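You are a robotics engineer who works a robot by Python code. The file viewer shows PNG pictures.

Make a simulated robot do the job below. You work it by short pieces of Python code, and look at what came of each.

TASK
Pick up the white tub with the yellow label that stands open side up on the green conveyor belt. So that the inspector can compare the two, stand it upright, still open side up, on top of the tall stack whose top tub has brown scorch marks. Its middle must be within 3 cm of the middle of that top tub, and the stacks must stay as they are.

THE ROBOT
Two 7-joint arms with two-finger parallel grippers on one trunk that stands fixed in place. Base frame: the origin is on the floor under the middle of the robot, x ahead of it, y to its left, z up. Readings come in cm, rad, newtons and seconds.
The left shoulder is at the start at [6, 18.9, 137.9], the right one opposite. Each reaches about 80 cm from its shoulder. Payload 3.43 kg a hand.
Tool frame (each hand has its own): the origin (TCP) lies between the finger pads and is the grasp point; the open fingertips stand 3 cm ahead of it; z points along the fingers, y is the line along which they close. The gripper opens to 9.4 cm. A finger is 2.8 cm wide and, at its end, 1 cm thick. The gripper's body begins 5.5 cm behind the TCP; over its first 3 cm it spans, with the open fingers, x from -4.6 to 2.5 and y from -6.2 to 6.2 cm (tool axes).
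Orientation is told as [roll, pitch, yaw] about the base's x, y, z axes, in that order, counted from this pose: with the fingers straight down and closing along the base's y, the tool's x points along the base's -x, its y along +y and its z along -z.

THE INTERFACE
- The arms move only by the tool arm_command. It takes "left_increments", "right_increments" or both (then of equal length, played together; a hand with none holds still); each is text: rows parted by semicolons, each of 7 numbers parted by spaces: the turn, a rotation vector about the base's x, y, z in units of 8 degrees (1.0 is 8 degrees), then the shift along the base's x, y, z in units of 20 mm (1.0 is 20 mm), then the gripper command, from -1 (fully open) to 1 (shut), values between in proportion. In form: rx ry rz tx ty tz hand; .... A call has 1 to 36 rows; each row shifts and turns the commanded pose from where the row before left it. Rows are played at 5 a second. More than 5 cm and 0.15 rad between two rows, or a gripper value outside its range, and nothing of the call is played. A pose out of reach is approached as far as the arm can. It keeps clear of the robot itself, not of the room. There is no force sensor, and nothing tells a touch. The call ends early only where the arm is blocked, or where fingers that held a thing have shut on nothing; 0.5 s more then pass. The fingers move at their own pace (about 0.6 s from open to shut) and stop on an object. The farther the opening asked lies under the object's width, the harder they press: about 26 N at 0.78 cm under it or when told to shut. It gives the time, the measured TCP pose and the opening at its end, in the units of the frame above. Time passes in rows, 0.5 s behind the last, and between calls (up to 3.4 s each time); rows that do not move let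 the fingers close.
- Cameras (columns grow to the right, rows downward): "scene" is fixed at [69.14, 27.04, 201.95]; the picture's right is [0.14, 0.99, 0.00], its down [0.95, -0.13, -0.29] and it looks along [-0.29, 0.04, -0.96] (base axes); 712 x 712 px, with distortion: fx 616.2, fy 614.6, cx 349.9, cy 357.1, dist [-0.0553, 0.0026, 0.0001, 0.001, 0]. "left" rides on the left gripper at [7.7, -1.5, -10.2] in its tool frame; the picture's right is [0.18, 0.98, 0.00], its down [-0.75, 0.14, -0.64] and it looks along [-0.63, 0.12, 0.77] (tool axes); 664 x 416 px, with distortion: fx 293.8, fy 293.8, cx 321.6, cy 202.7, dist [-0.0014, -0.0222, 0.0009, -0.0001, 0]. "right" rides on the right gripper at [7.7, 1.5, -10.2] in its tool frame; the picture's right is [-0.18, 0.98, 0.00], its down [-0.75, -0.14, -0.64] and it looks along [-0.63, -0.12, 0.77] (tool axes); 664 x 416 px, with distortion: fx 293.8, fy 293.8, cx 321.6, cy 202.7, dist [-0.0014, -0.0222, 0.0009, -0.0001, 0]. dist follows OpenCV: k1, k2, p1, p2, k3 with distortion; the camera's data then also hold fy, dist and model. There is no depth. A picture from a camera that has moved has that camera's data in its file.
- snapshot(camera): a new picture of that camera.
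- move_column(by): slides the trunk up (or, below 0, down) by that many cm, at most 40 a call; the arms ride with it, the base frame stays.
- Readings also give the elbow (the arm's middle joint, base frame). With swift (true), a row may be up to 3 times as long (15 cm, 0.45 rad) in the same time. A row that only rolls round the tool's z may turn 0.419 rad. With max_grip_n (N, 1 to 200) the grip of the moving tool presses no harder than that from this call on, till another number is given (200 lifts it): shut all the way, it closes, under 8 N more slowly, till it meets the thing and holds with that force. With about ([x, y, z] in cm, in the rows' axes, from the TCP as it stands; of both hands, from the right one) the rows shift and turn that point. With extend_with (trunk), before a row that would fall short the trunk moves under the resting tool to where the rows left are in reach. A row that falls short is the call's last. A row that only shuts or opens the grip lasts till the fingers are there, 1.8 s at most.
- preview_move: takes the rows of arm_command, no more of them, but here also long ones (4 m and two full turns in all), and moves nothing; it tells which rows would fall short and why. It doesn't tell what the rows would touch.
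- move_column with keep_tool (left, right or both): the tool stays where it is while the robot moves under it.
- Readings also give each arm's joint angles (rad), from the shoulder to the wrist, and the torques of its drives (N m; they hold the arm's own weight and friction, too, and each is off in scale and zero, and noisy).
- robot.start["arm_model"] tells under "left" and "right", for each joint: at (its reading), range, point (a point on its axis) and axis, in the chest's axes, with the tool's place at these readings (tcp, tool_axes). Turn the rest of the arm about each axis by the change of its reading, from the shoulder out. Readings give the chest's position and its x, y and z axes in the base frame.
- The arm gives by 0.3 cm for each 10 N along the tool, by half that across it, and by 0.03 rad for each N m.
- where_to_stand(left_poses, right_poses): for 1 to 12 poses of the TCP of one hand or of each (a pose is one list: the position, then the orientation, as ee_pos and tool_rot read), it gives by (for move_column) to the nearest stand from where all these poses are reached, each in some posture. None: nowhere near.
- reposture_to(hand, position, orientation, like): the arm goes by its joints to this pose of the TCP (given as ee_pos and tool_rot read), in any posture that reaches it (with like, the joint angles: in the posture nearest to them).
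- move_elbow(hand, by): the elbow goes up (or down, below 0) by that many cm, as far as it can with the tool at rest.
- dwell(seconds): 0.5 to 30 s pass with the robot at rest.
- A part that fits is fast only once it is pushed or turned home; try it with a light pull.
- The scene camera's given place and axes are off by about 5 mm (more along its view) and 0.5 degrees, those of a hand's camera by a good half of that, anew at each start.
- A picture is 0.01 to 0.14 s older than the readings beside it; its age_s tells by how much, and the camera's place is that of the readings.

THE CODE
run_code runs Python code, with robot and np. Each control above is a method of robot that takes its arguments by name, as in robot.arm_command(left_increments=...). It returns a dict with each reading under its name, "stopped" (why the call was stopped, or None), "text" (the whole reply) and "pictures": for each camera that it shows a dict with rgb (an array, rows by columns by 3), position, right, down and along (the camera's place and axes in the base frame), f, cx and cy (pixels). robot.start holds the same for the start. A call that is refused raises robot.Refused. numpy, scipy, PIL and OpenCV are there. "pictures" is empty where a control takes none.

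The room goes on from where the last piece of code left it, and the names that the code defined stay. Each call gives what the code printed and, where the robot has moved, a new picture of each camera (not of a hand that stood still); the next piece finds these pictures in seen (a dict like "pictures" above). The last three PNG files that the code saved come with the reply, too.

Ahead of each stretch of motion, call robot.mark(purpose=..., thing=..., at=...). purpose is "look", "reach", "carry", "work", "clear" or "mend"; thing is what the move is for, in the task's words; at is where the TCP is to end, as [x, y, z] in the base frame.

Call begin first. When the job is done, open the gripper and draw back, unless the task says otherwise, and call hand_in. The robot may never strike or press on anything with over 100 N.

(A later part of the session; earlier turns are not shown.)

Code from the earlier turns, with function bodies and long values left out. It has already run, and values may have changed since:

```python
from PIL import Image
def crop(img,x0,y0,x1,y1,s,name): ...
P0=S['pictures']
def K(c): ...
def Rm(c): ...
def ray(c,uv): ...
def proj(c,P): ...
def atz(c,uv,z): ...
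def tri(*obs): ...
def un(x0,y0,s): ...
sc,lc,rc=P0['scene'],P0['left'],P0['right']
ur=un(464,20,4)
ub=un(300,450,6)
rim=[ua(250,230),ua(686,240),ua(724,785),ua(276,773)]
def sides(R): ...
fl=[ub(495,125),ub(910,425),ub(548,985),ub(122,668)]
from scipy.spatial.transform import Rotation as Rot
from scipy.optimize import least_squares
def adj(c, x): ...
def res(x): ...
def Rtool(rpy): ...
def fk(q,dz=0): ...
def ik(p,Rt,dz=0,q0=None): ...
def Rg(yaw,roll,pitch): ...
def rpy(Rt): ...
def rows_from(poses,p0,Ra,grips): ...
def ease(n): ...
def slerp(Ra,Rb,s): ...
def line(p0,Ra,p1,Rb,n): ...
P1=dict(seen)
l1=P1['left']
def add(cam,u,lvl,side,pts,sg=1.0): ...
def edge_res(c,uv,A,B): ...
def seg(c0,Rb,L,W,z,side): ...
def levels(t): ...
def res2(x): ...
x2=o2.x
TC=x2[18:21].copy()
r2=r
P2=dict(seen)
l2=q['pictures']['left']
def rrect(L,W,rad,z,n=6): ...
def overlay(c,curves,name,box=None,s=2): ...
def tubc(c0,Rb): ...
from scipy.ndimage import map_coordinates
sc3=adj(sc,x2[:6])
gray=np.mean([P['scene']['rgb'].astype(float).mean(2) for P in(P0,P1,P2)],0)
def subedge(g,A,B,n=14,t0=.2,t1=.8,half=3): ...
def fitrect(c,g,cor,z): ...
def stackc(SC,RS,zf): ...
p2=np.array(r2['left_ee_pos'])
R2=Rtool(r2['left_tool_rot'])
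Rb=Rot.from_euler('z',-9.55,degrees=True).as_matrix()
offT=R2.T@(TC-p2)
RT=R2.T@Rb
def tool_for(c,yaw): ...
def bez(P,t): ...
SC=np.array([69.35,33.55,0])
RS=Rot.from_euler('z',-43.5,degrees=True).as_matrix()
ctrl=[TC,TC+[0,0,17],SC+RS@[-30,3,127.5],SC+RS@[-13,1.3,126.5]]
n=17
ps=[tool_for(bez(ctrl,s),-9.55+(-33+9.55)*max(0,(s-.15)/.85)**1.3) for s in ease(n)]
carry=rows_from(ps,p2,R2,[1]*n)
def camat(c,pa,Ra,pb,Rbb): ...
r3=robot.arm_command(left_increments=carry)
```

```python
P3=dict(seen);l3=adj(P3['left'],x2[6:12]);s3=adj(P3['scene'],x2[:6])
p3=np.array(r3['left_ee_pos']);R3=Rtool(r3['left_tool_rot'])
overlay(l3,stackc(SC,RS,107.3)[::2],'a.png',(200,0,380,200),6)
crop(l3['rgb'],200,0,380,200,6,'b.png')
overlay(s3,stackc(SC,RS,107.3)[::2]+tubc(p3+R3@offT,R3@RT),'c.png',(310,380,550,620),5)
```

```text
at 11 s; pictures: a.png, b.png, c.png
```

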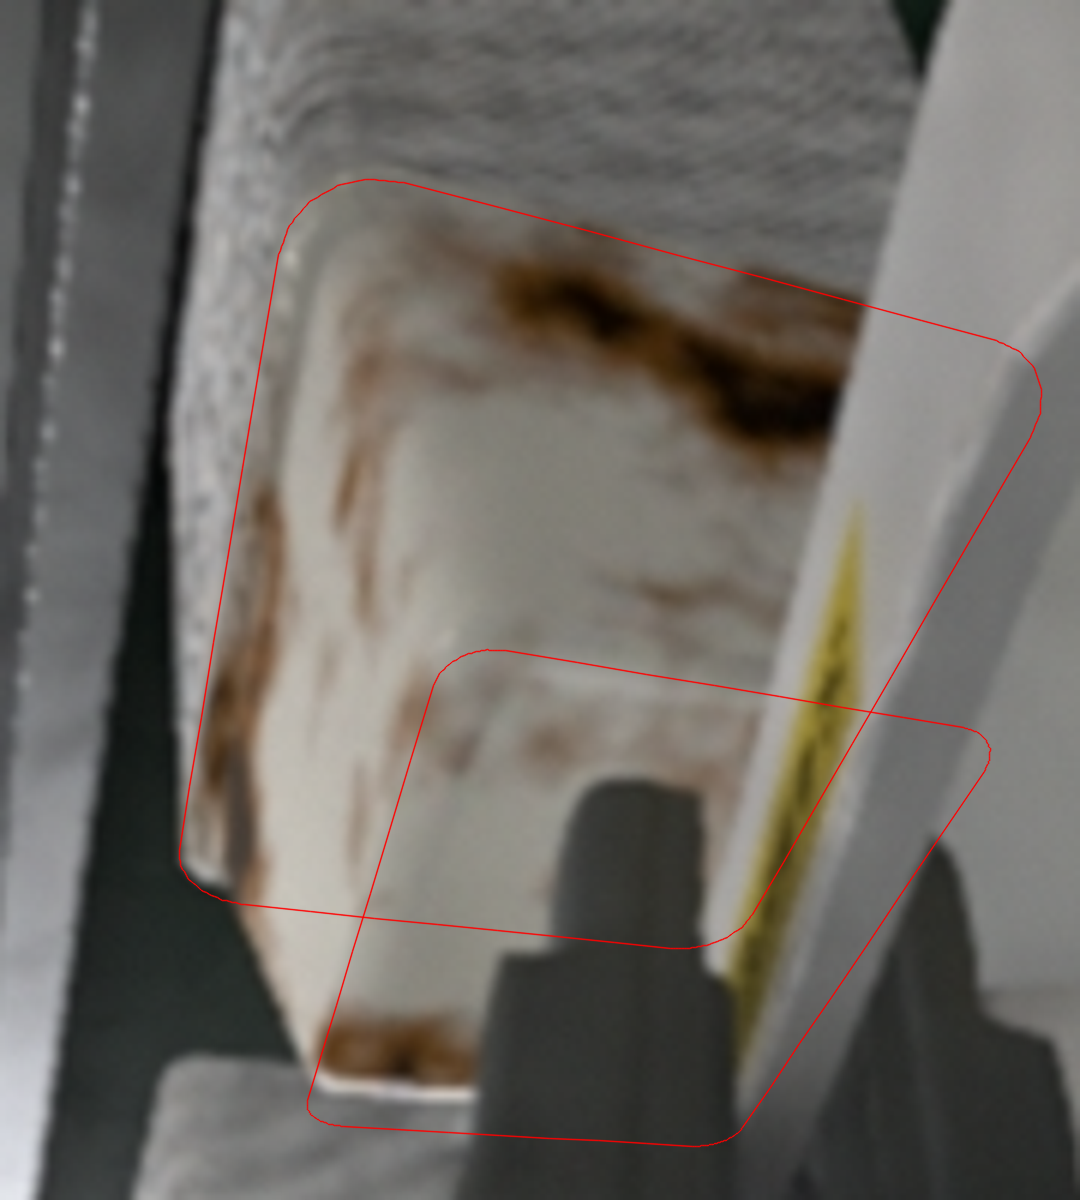

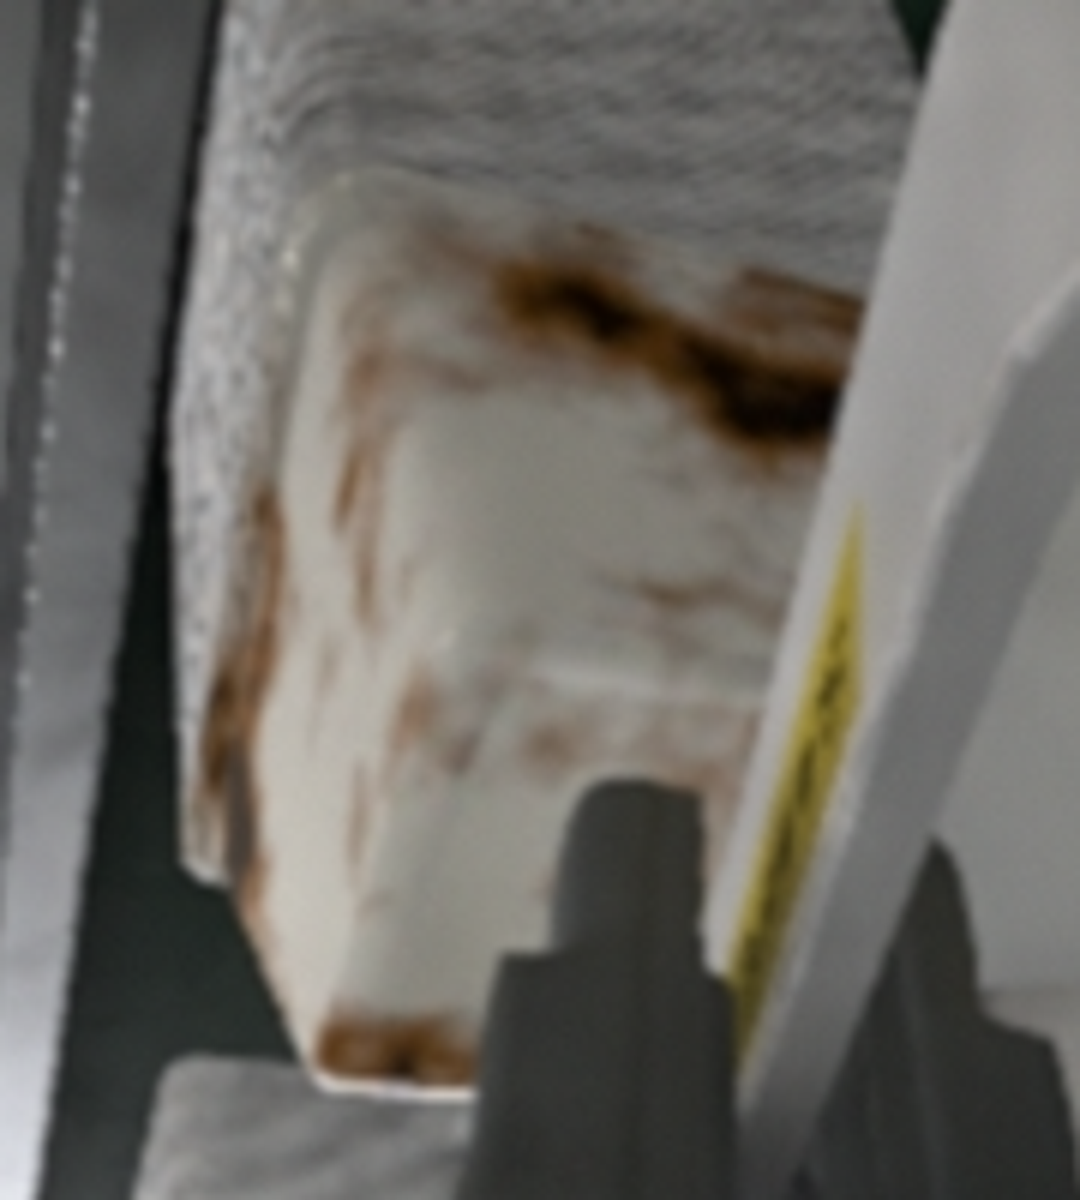

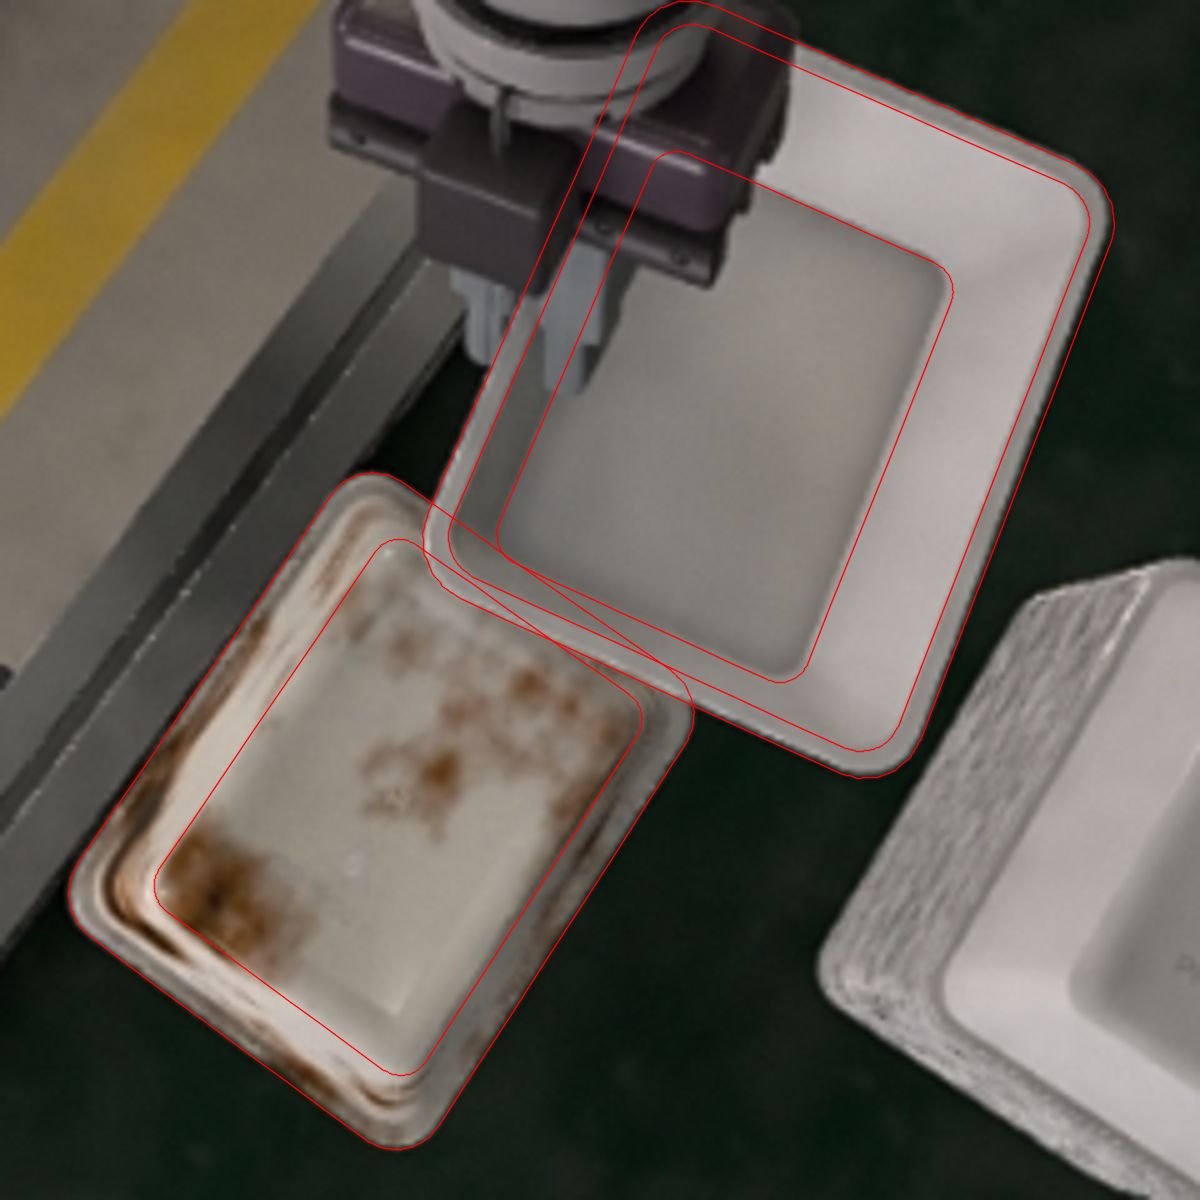

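```python
u3=un(200,0,6)
for a,b in(((320,658),(403,1063)),((545,357),(548,743)),((487,333),(457,762)),((478,303),(412,705))):
    print(tri((sc3,ub(*a)),(l3,u3(*b))))
def hit(c,uv,org,Rf,ax,val):
    o,dd=ray(c,uv);o=Rf.T@(o-org);dd=Rf.T@dd;return (o+dd*(val-o[ax])/dd[ax]).round(2)
for A in(5.6,5.8,6.0):print('far top edge',hit(l3,u3(430,1100),SC,RS,0,A))
print('flange near',hit(l3,u3(800,280),SC,RS,0,-8.05),'far',hit(l3,u3(215,887),SC,RS,0,7.9))
v1=un(20,160,5);v2=un(0,230,6)
print('stack foot',hit(adj(l1,x2[6:12]),v1(850,180),SC,RS,0,-8.05),hit(adj(l2,x2[6:12]),v2(740,135),SC,RS,0,-8.05))
crop(l2['rgb'],300,0,664,180,4,'a.png');crop(l1['rgb'],440,0,560,50,10,'b.png')
for uv in((505,0),(520,3)):
    for A in(-5.8,-6):print('base near edge',hit(adj(l2,x2[6:12]),uv,TC,Rb,0,A))
for B in(-4.2,-4.4):print('base long edge', hit(adj(rc,x2[12:18]),ur(697,225),TC,Rb,1,B))
```

```text
(array([ 71.17,  28.26, 113.29]), [0.02, 0.02])
(array([ 65.27,  34.43, 113.21]), [0.02, 0.02])
(array([ 64.57,  33.19, 113.53]), [0.05, 0.05])
(array([ 63.79,  33.05, 112.96]), [0.04, 0.04])
far top edge [  5.6   -1.94 113.66]
far top edge [  5.8   -1.88 113.52]
far top edge [  6.    -1.82 113.39]
flange near [ -8.05   1.37 107.1 ] far [  7.9   -5.47 107.04]
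stack foot [-8.05 -0.54 93.35] [-8.05 -3.07 93.06]
base near edge [-5.8   3.09 -7.37]
base near edge [-6.    2.63 -6.87]
base near edge [-5.8   3.98 -7.34]
base near edge [-6.    3.48 -6.84]
base long edge [ 0.1 -4.2 -6.9]
base long edge [ 0.04 -4.4  -6.71]
at 11 s; pictures: a.png, b.png
```

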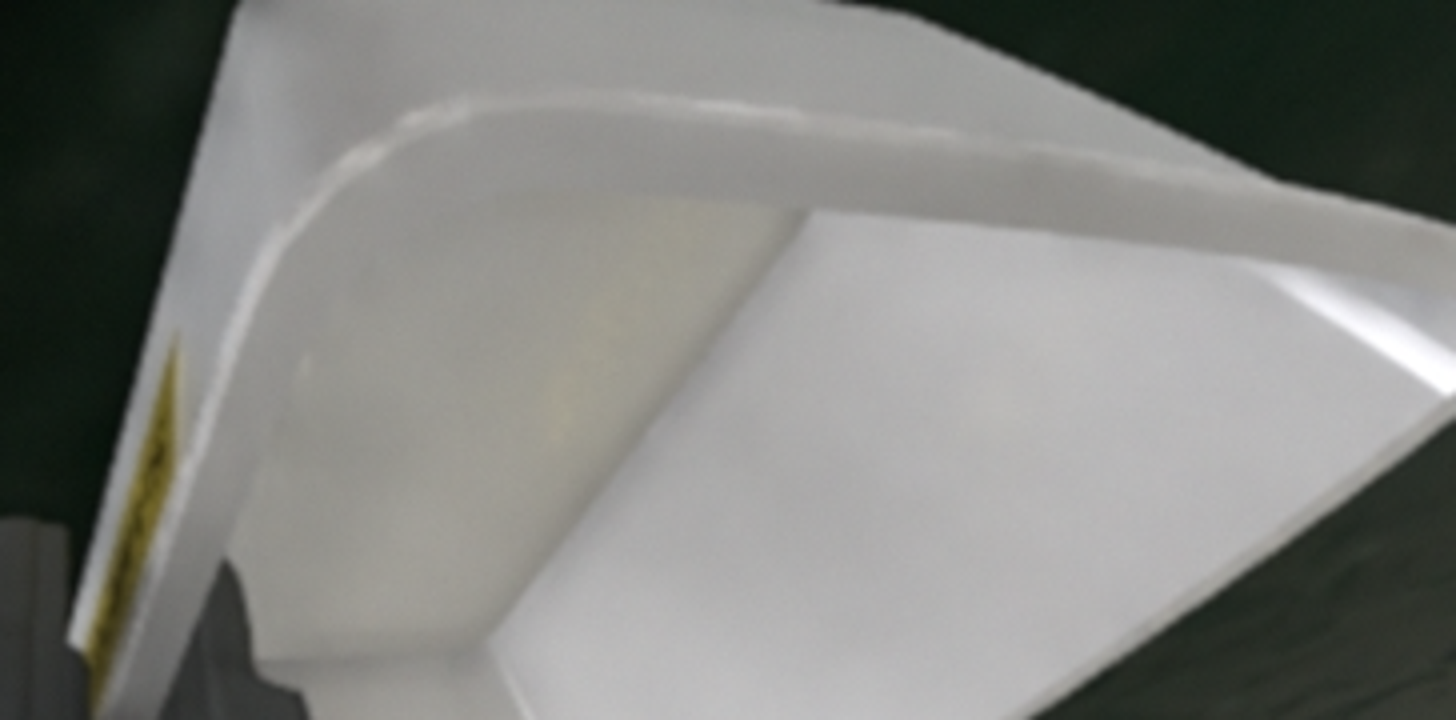

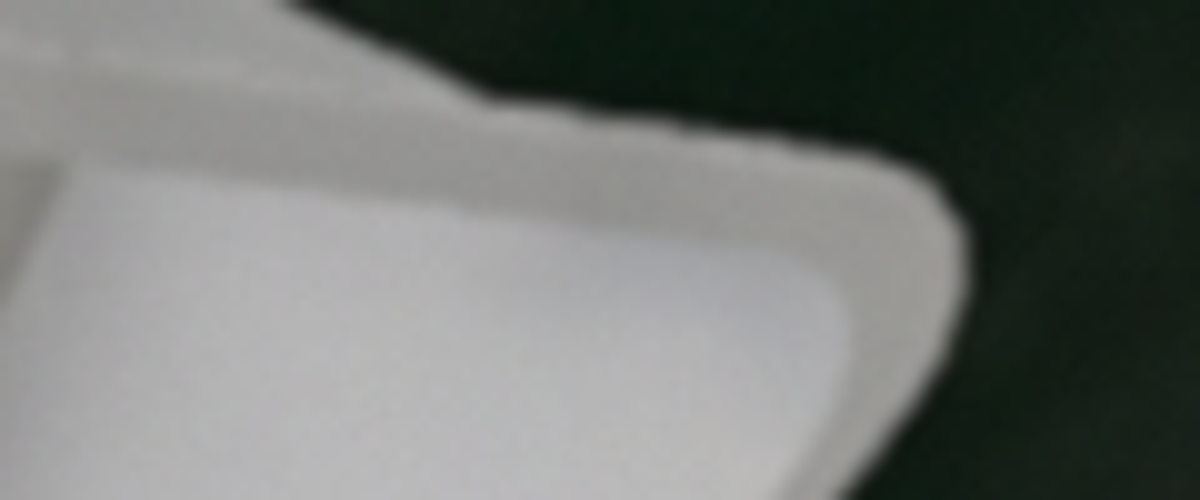

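```python
c3=p3+R3@offT;END=SC+[0,0,120.3]
ctrl=[c3,SC+RS@[-3,0.2,126],SC+[0,0,125],SC+[0,0,122.5],END]
pe,Re=tool_for(END,-43.55)
n=14;ps=[]
for s in ease(n):
    Rt=slerp(R3,Re,1-(1-min(1,s/.75))**2);ps.append((bez(ctrl,s)-Rt@offT,Rt))
robot.mark(purpose='carry',thing='white tub with the yellow label',at=[float(k) for k in pe])
r4=robot.arm_command(left_increments=rows_from(ps,p3,R3,[1]*n));print(r4['text']);print(pe,rpy(Re))
```

```text
clock: 14.5
left_ee_pos: [65.28, 29.31, 119.69]
left_tool_rot: [0.247, -0.341, -0.829]
left_finger_gap: 0.99
left_joint angles: [0.229, 0.99, 0.026, 1.199, 0.309, 0.562, -1.248]
left_joint torques: [0.14, -12.27, -8.68, -3.79, 0.28, -0.48, -0.03]
left_elbow: [33.55, 25.63, 152.1]
right_ee_pos: [28.46, 4.23, 134.63]
right_tool_rot: [-0.003, 0.001, 0.001]
right_finger_gap: 9.44
right_joint angles: [-0.805, 0.077, 0.147, 1.983, -0.002, 0.935, 0.805]
right_joint torques: [-0.15, -6.95, -5.07, -5.46, 0.06, -0.01, -0.03]
right_elbow: [11.67, -13.2, 168.31]
left joints allow a turn about the tool's z of: [1.745, -4.189]
trunk travel left (down, up): [-95.1, 3.9]
chest position: [0.28, 0.12, 137.82]
chest axes: [[1.0, 0.0, -0.0017], [0.0, 1.0, -0.0009], [0.0017, 0.0009, 1.0]]
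[ 65.37607928  29.29155701 119.67479442] [ 0.243      -0.34       -0.83241195]
at 15 s; pictures: scene, left
```

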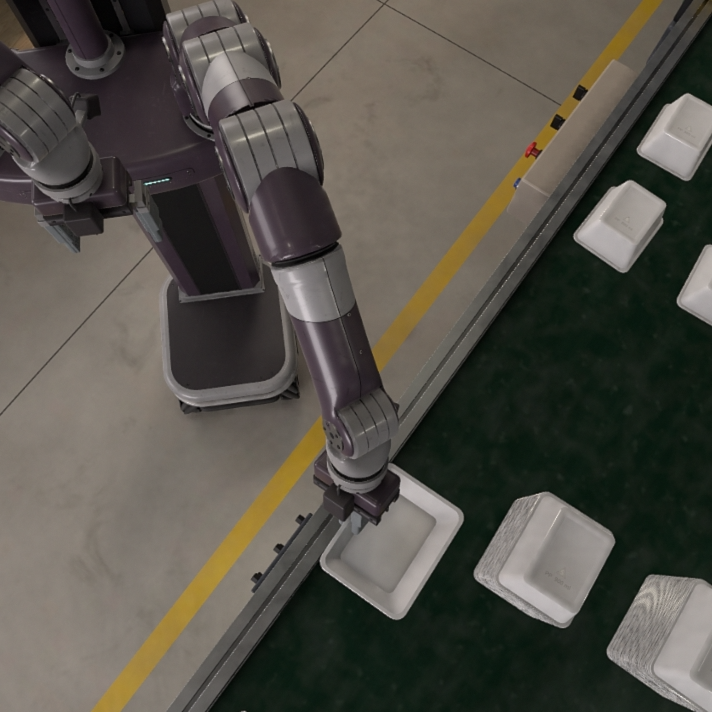

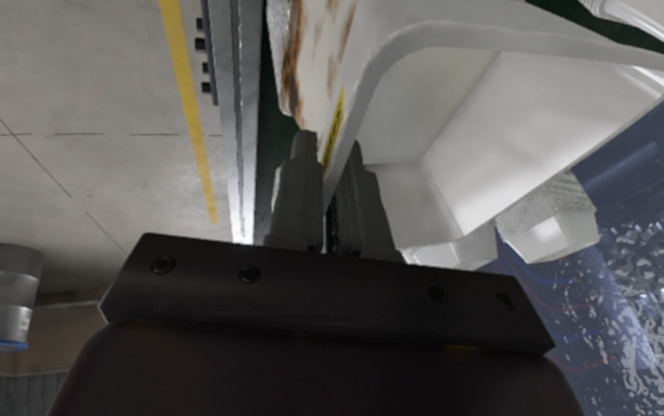

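```python
P4=dict(seen);l4=adj(P4['left'],x2[6:12]);s4=adj(P4['scene'],x2[:6])
p4=np.array(r4['left_ee_pos']);R4=Rtool(r4['left_tool_rot'])
st=[SC+k@RS.T for k in(rrect(16.1,12.71,1.5,107.05),rrect(12,8.7,.8,113.55))]
overlay(l4,st,'a.png',(240,0,400,180),6);crop(l4['rgb'],240,0,400,180,6,'b.png')
overlay(s4,st,'c.png',(300,450,480,630),6)
```

```text
at 15 s; pictures: a.png, b.png, c.png
```

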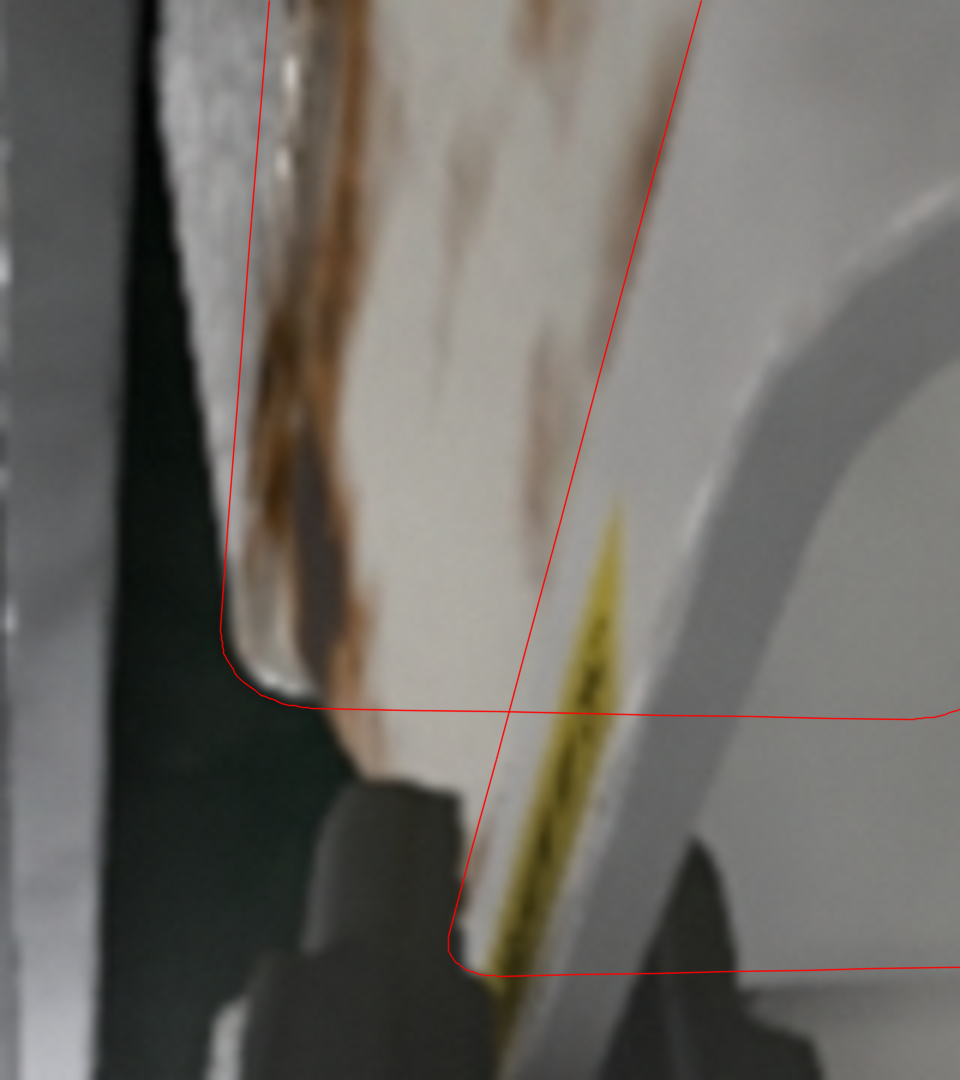

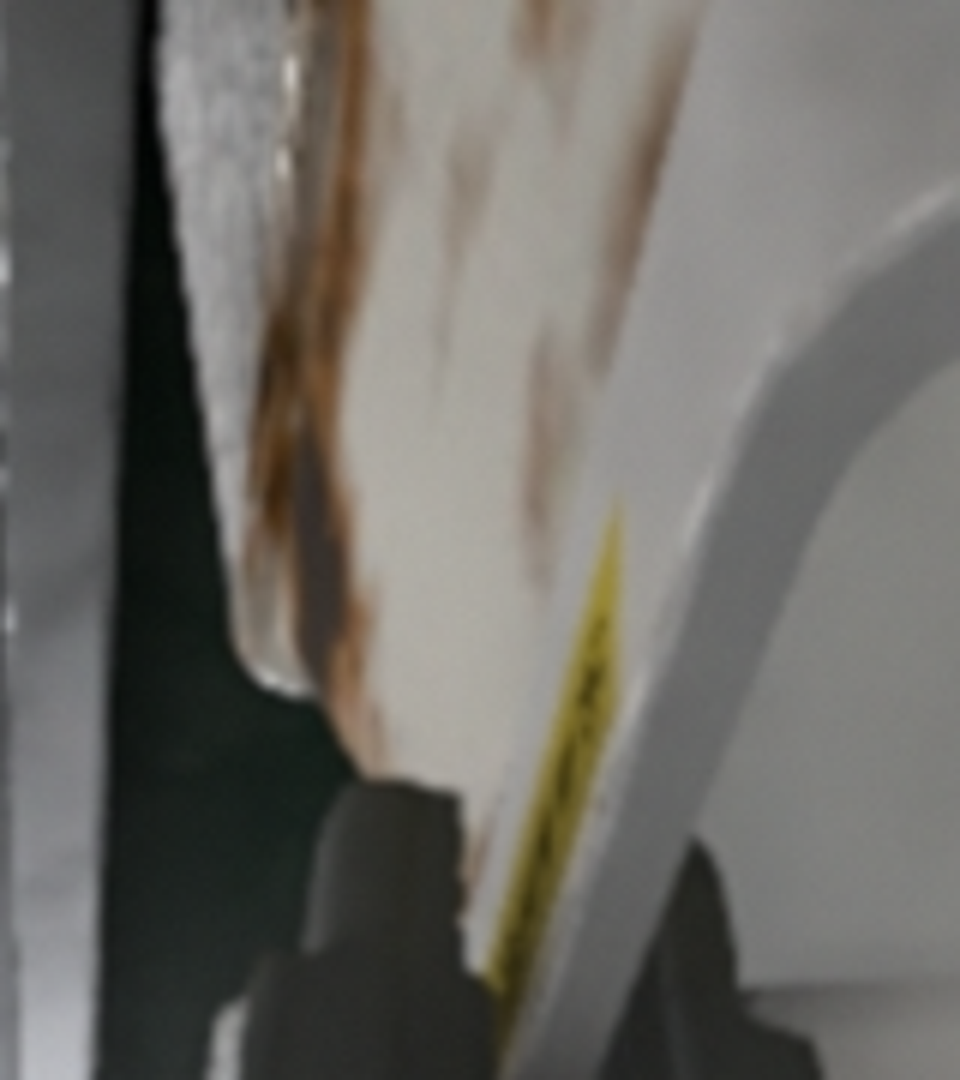

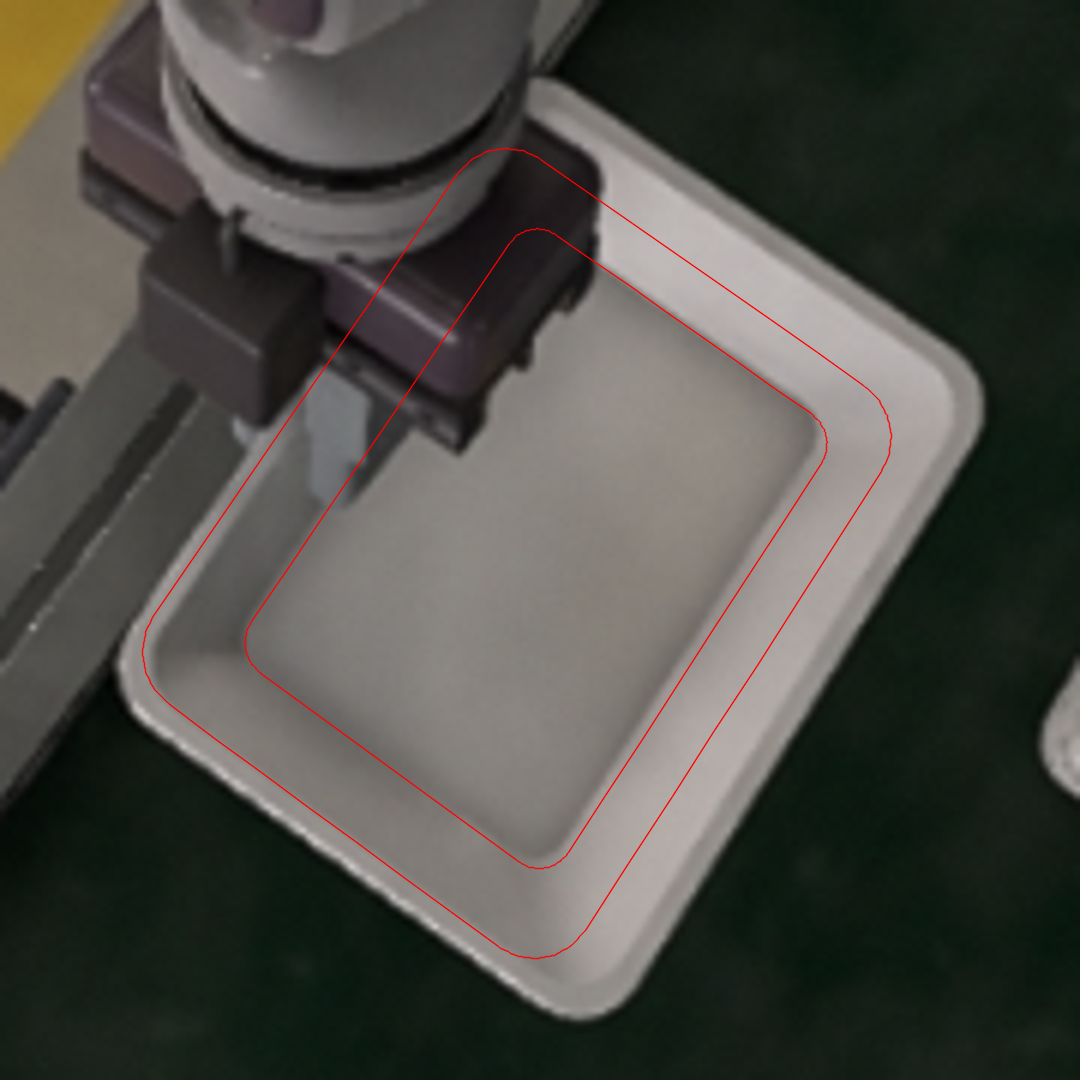

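```python
OUT=p4-15*R4[:,2]
n=8;ps=[(p4,R4)]*2+line(p4,R4,OUT,R4,n)
rows=rows_from(ps,p4,R4,[0,0,0,0,0,0,-.4,-.8,-1,-1])
pv=robot.preview_move(left_increments=rows)['text'];print(pv)
if 'every row is in reach' in pv:
    robot.mark(purpose='clear',thing='white tub with the yellow label',at=[float(k) for k in OUT])
    r5=robot.arm_command(left_increments=rows);print(r5['text'])
```

```text
every row is in reach
clock: 17.1
left_ee_pos: [59.24, 30.37, 133.57]
left_tool_rot: [0.249, -0.343, -0.837]
left_finger_gap: 9.4
left_joint angles: [0.281, 0.614, 0.005, 1.433, 0.283, 0.726, -1.251]
left_joint torques: [-0.51, -9.69, -7.91, -4.25, 0.17, -0.37, 0.1]
left_elbow: [26.46, 24.76, 161.86]
right_ee_pos: [28.45, 4.24, 134.63]
right_tool_rot: [-0.003, 0.001, 0.001]
right_finger_gap: 9.44
right_joint angles: [-0.803, 0.079, 0.147, 1.981, -0.002, 0.937, 0.801]
right_joint torques: [-0.02, -6.94, -5.0, -5.51, 0.0, 0.0, -0.01]
right_elbow: [11.67, -13.15, 168.43]
left joints allow a turn about the tool's z of: [1.745, -4.189]
trunk travel left (down, up): [-95.1, 3.9]
chest position: [0.22, 0.12, 137.82]
chest axes: [[1.0, 0.0, -0.0013], [0.0, 1.0, -0.0009], [0.0013, 0.0009, 1.0]]
at 17 s; pictures: scene, left
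```

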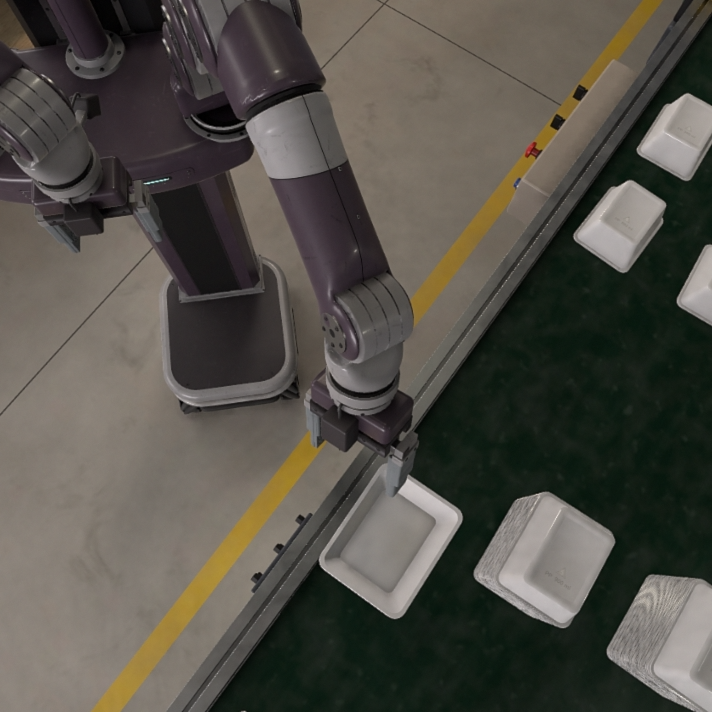

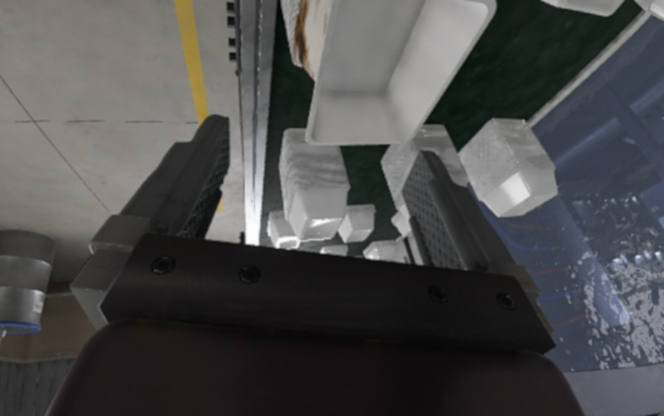

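```python
P5=dict(seen);s5=adj(robot.snapshot(camera='scene')['pictures']['scene'],x2[:6]);l5=adj(P5['left'],x2[6:12])
cor=proj(s5,[SC+RS@k for k in([-8.05,-6.35,120],[-8.05,6.35,120],[8.05,6.35,120],[8.05,-6.35,120])])
f=fitrect(s5,s5['rgb'].astype(float).mean(2),list(cor),120.0);print(f,'offset',np.linalg.norm(f[0][:2]-SC[:2]))
overlay(l5,[st[0],SC+rrect(16.1,12.71,1.5,120)@RS.T],'a.png',(240,0,540,200),4)
Image.fromarray(np.clip(np.abs(s5['rgb'].astype(int)-sc['rgb'])*3,0,255).astype('uint8')).save('b.png')
```

```text
(array([ 69.14,  33.39, -43.03,  16.06,  12.64]), np.float64(0.034)) offset 0.26400757564887467
at 17 s; pictures: a.png, b.png
```

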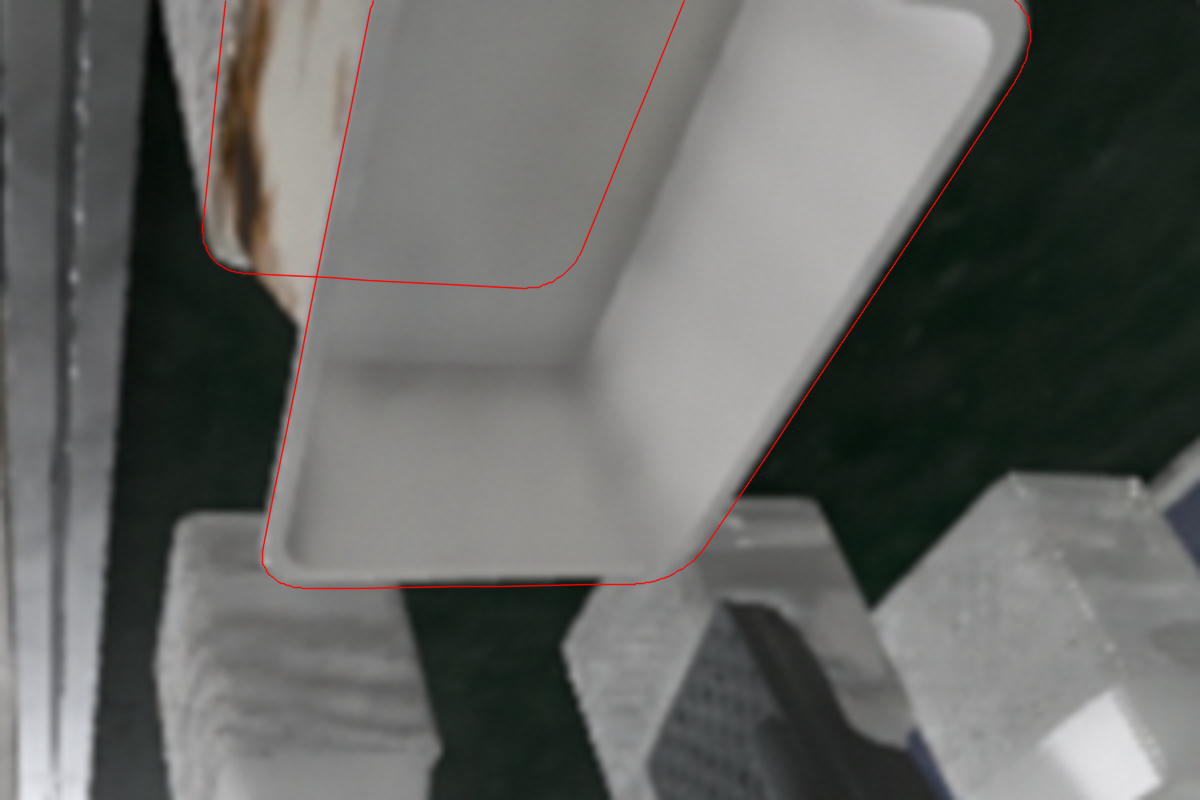

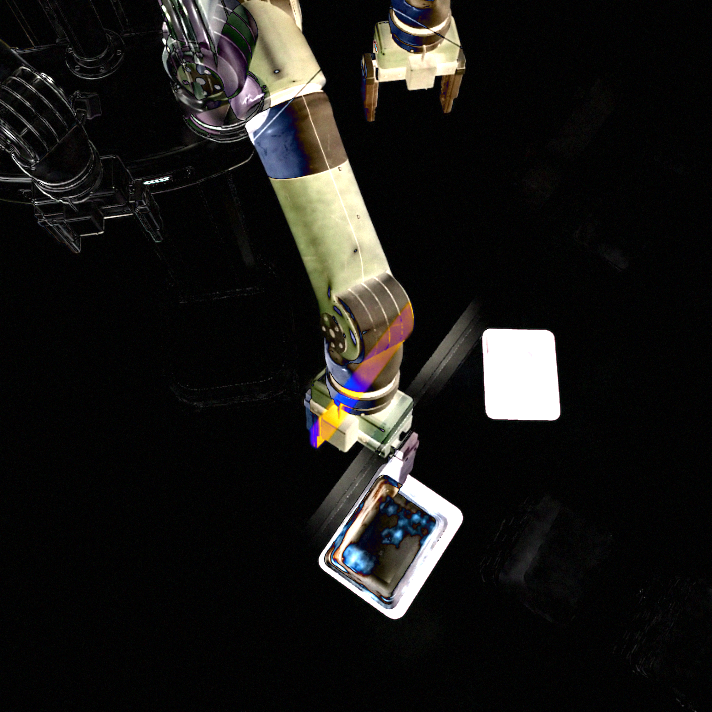

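Request:
hand_in()

```text
Handed in.
```

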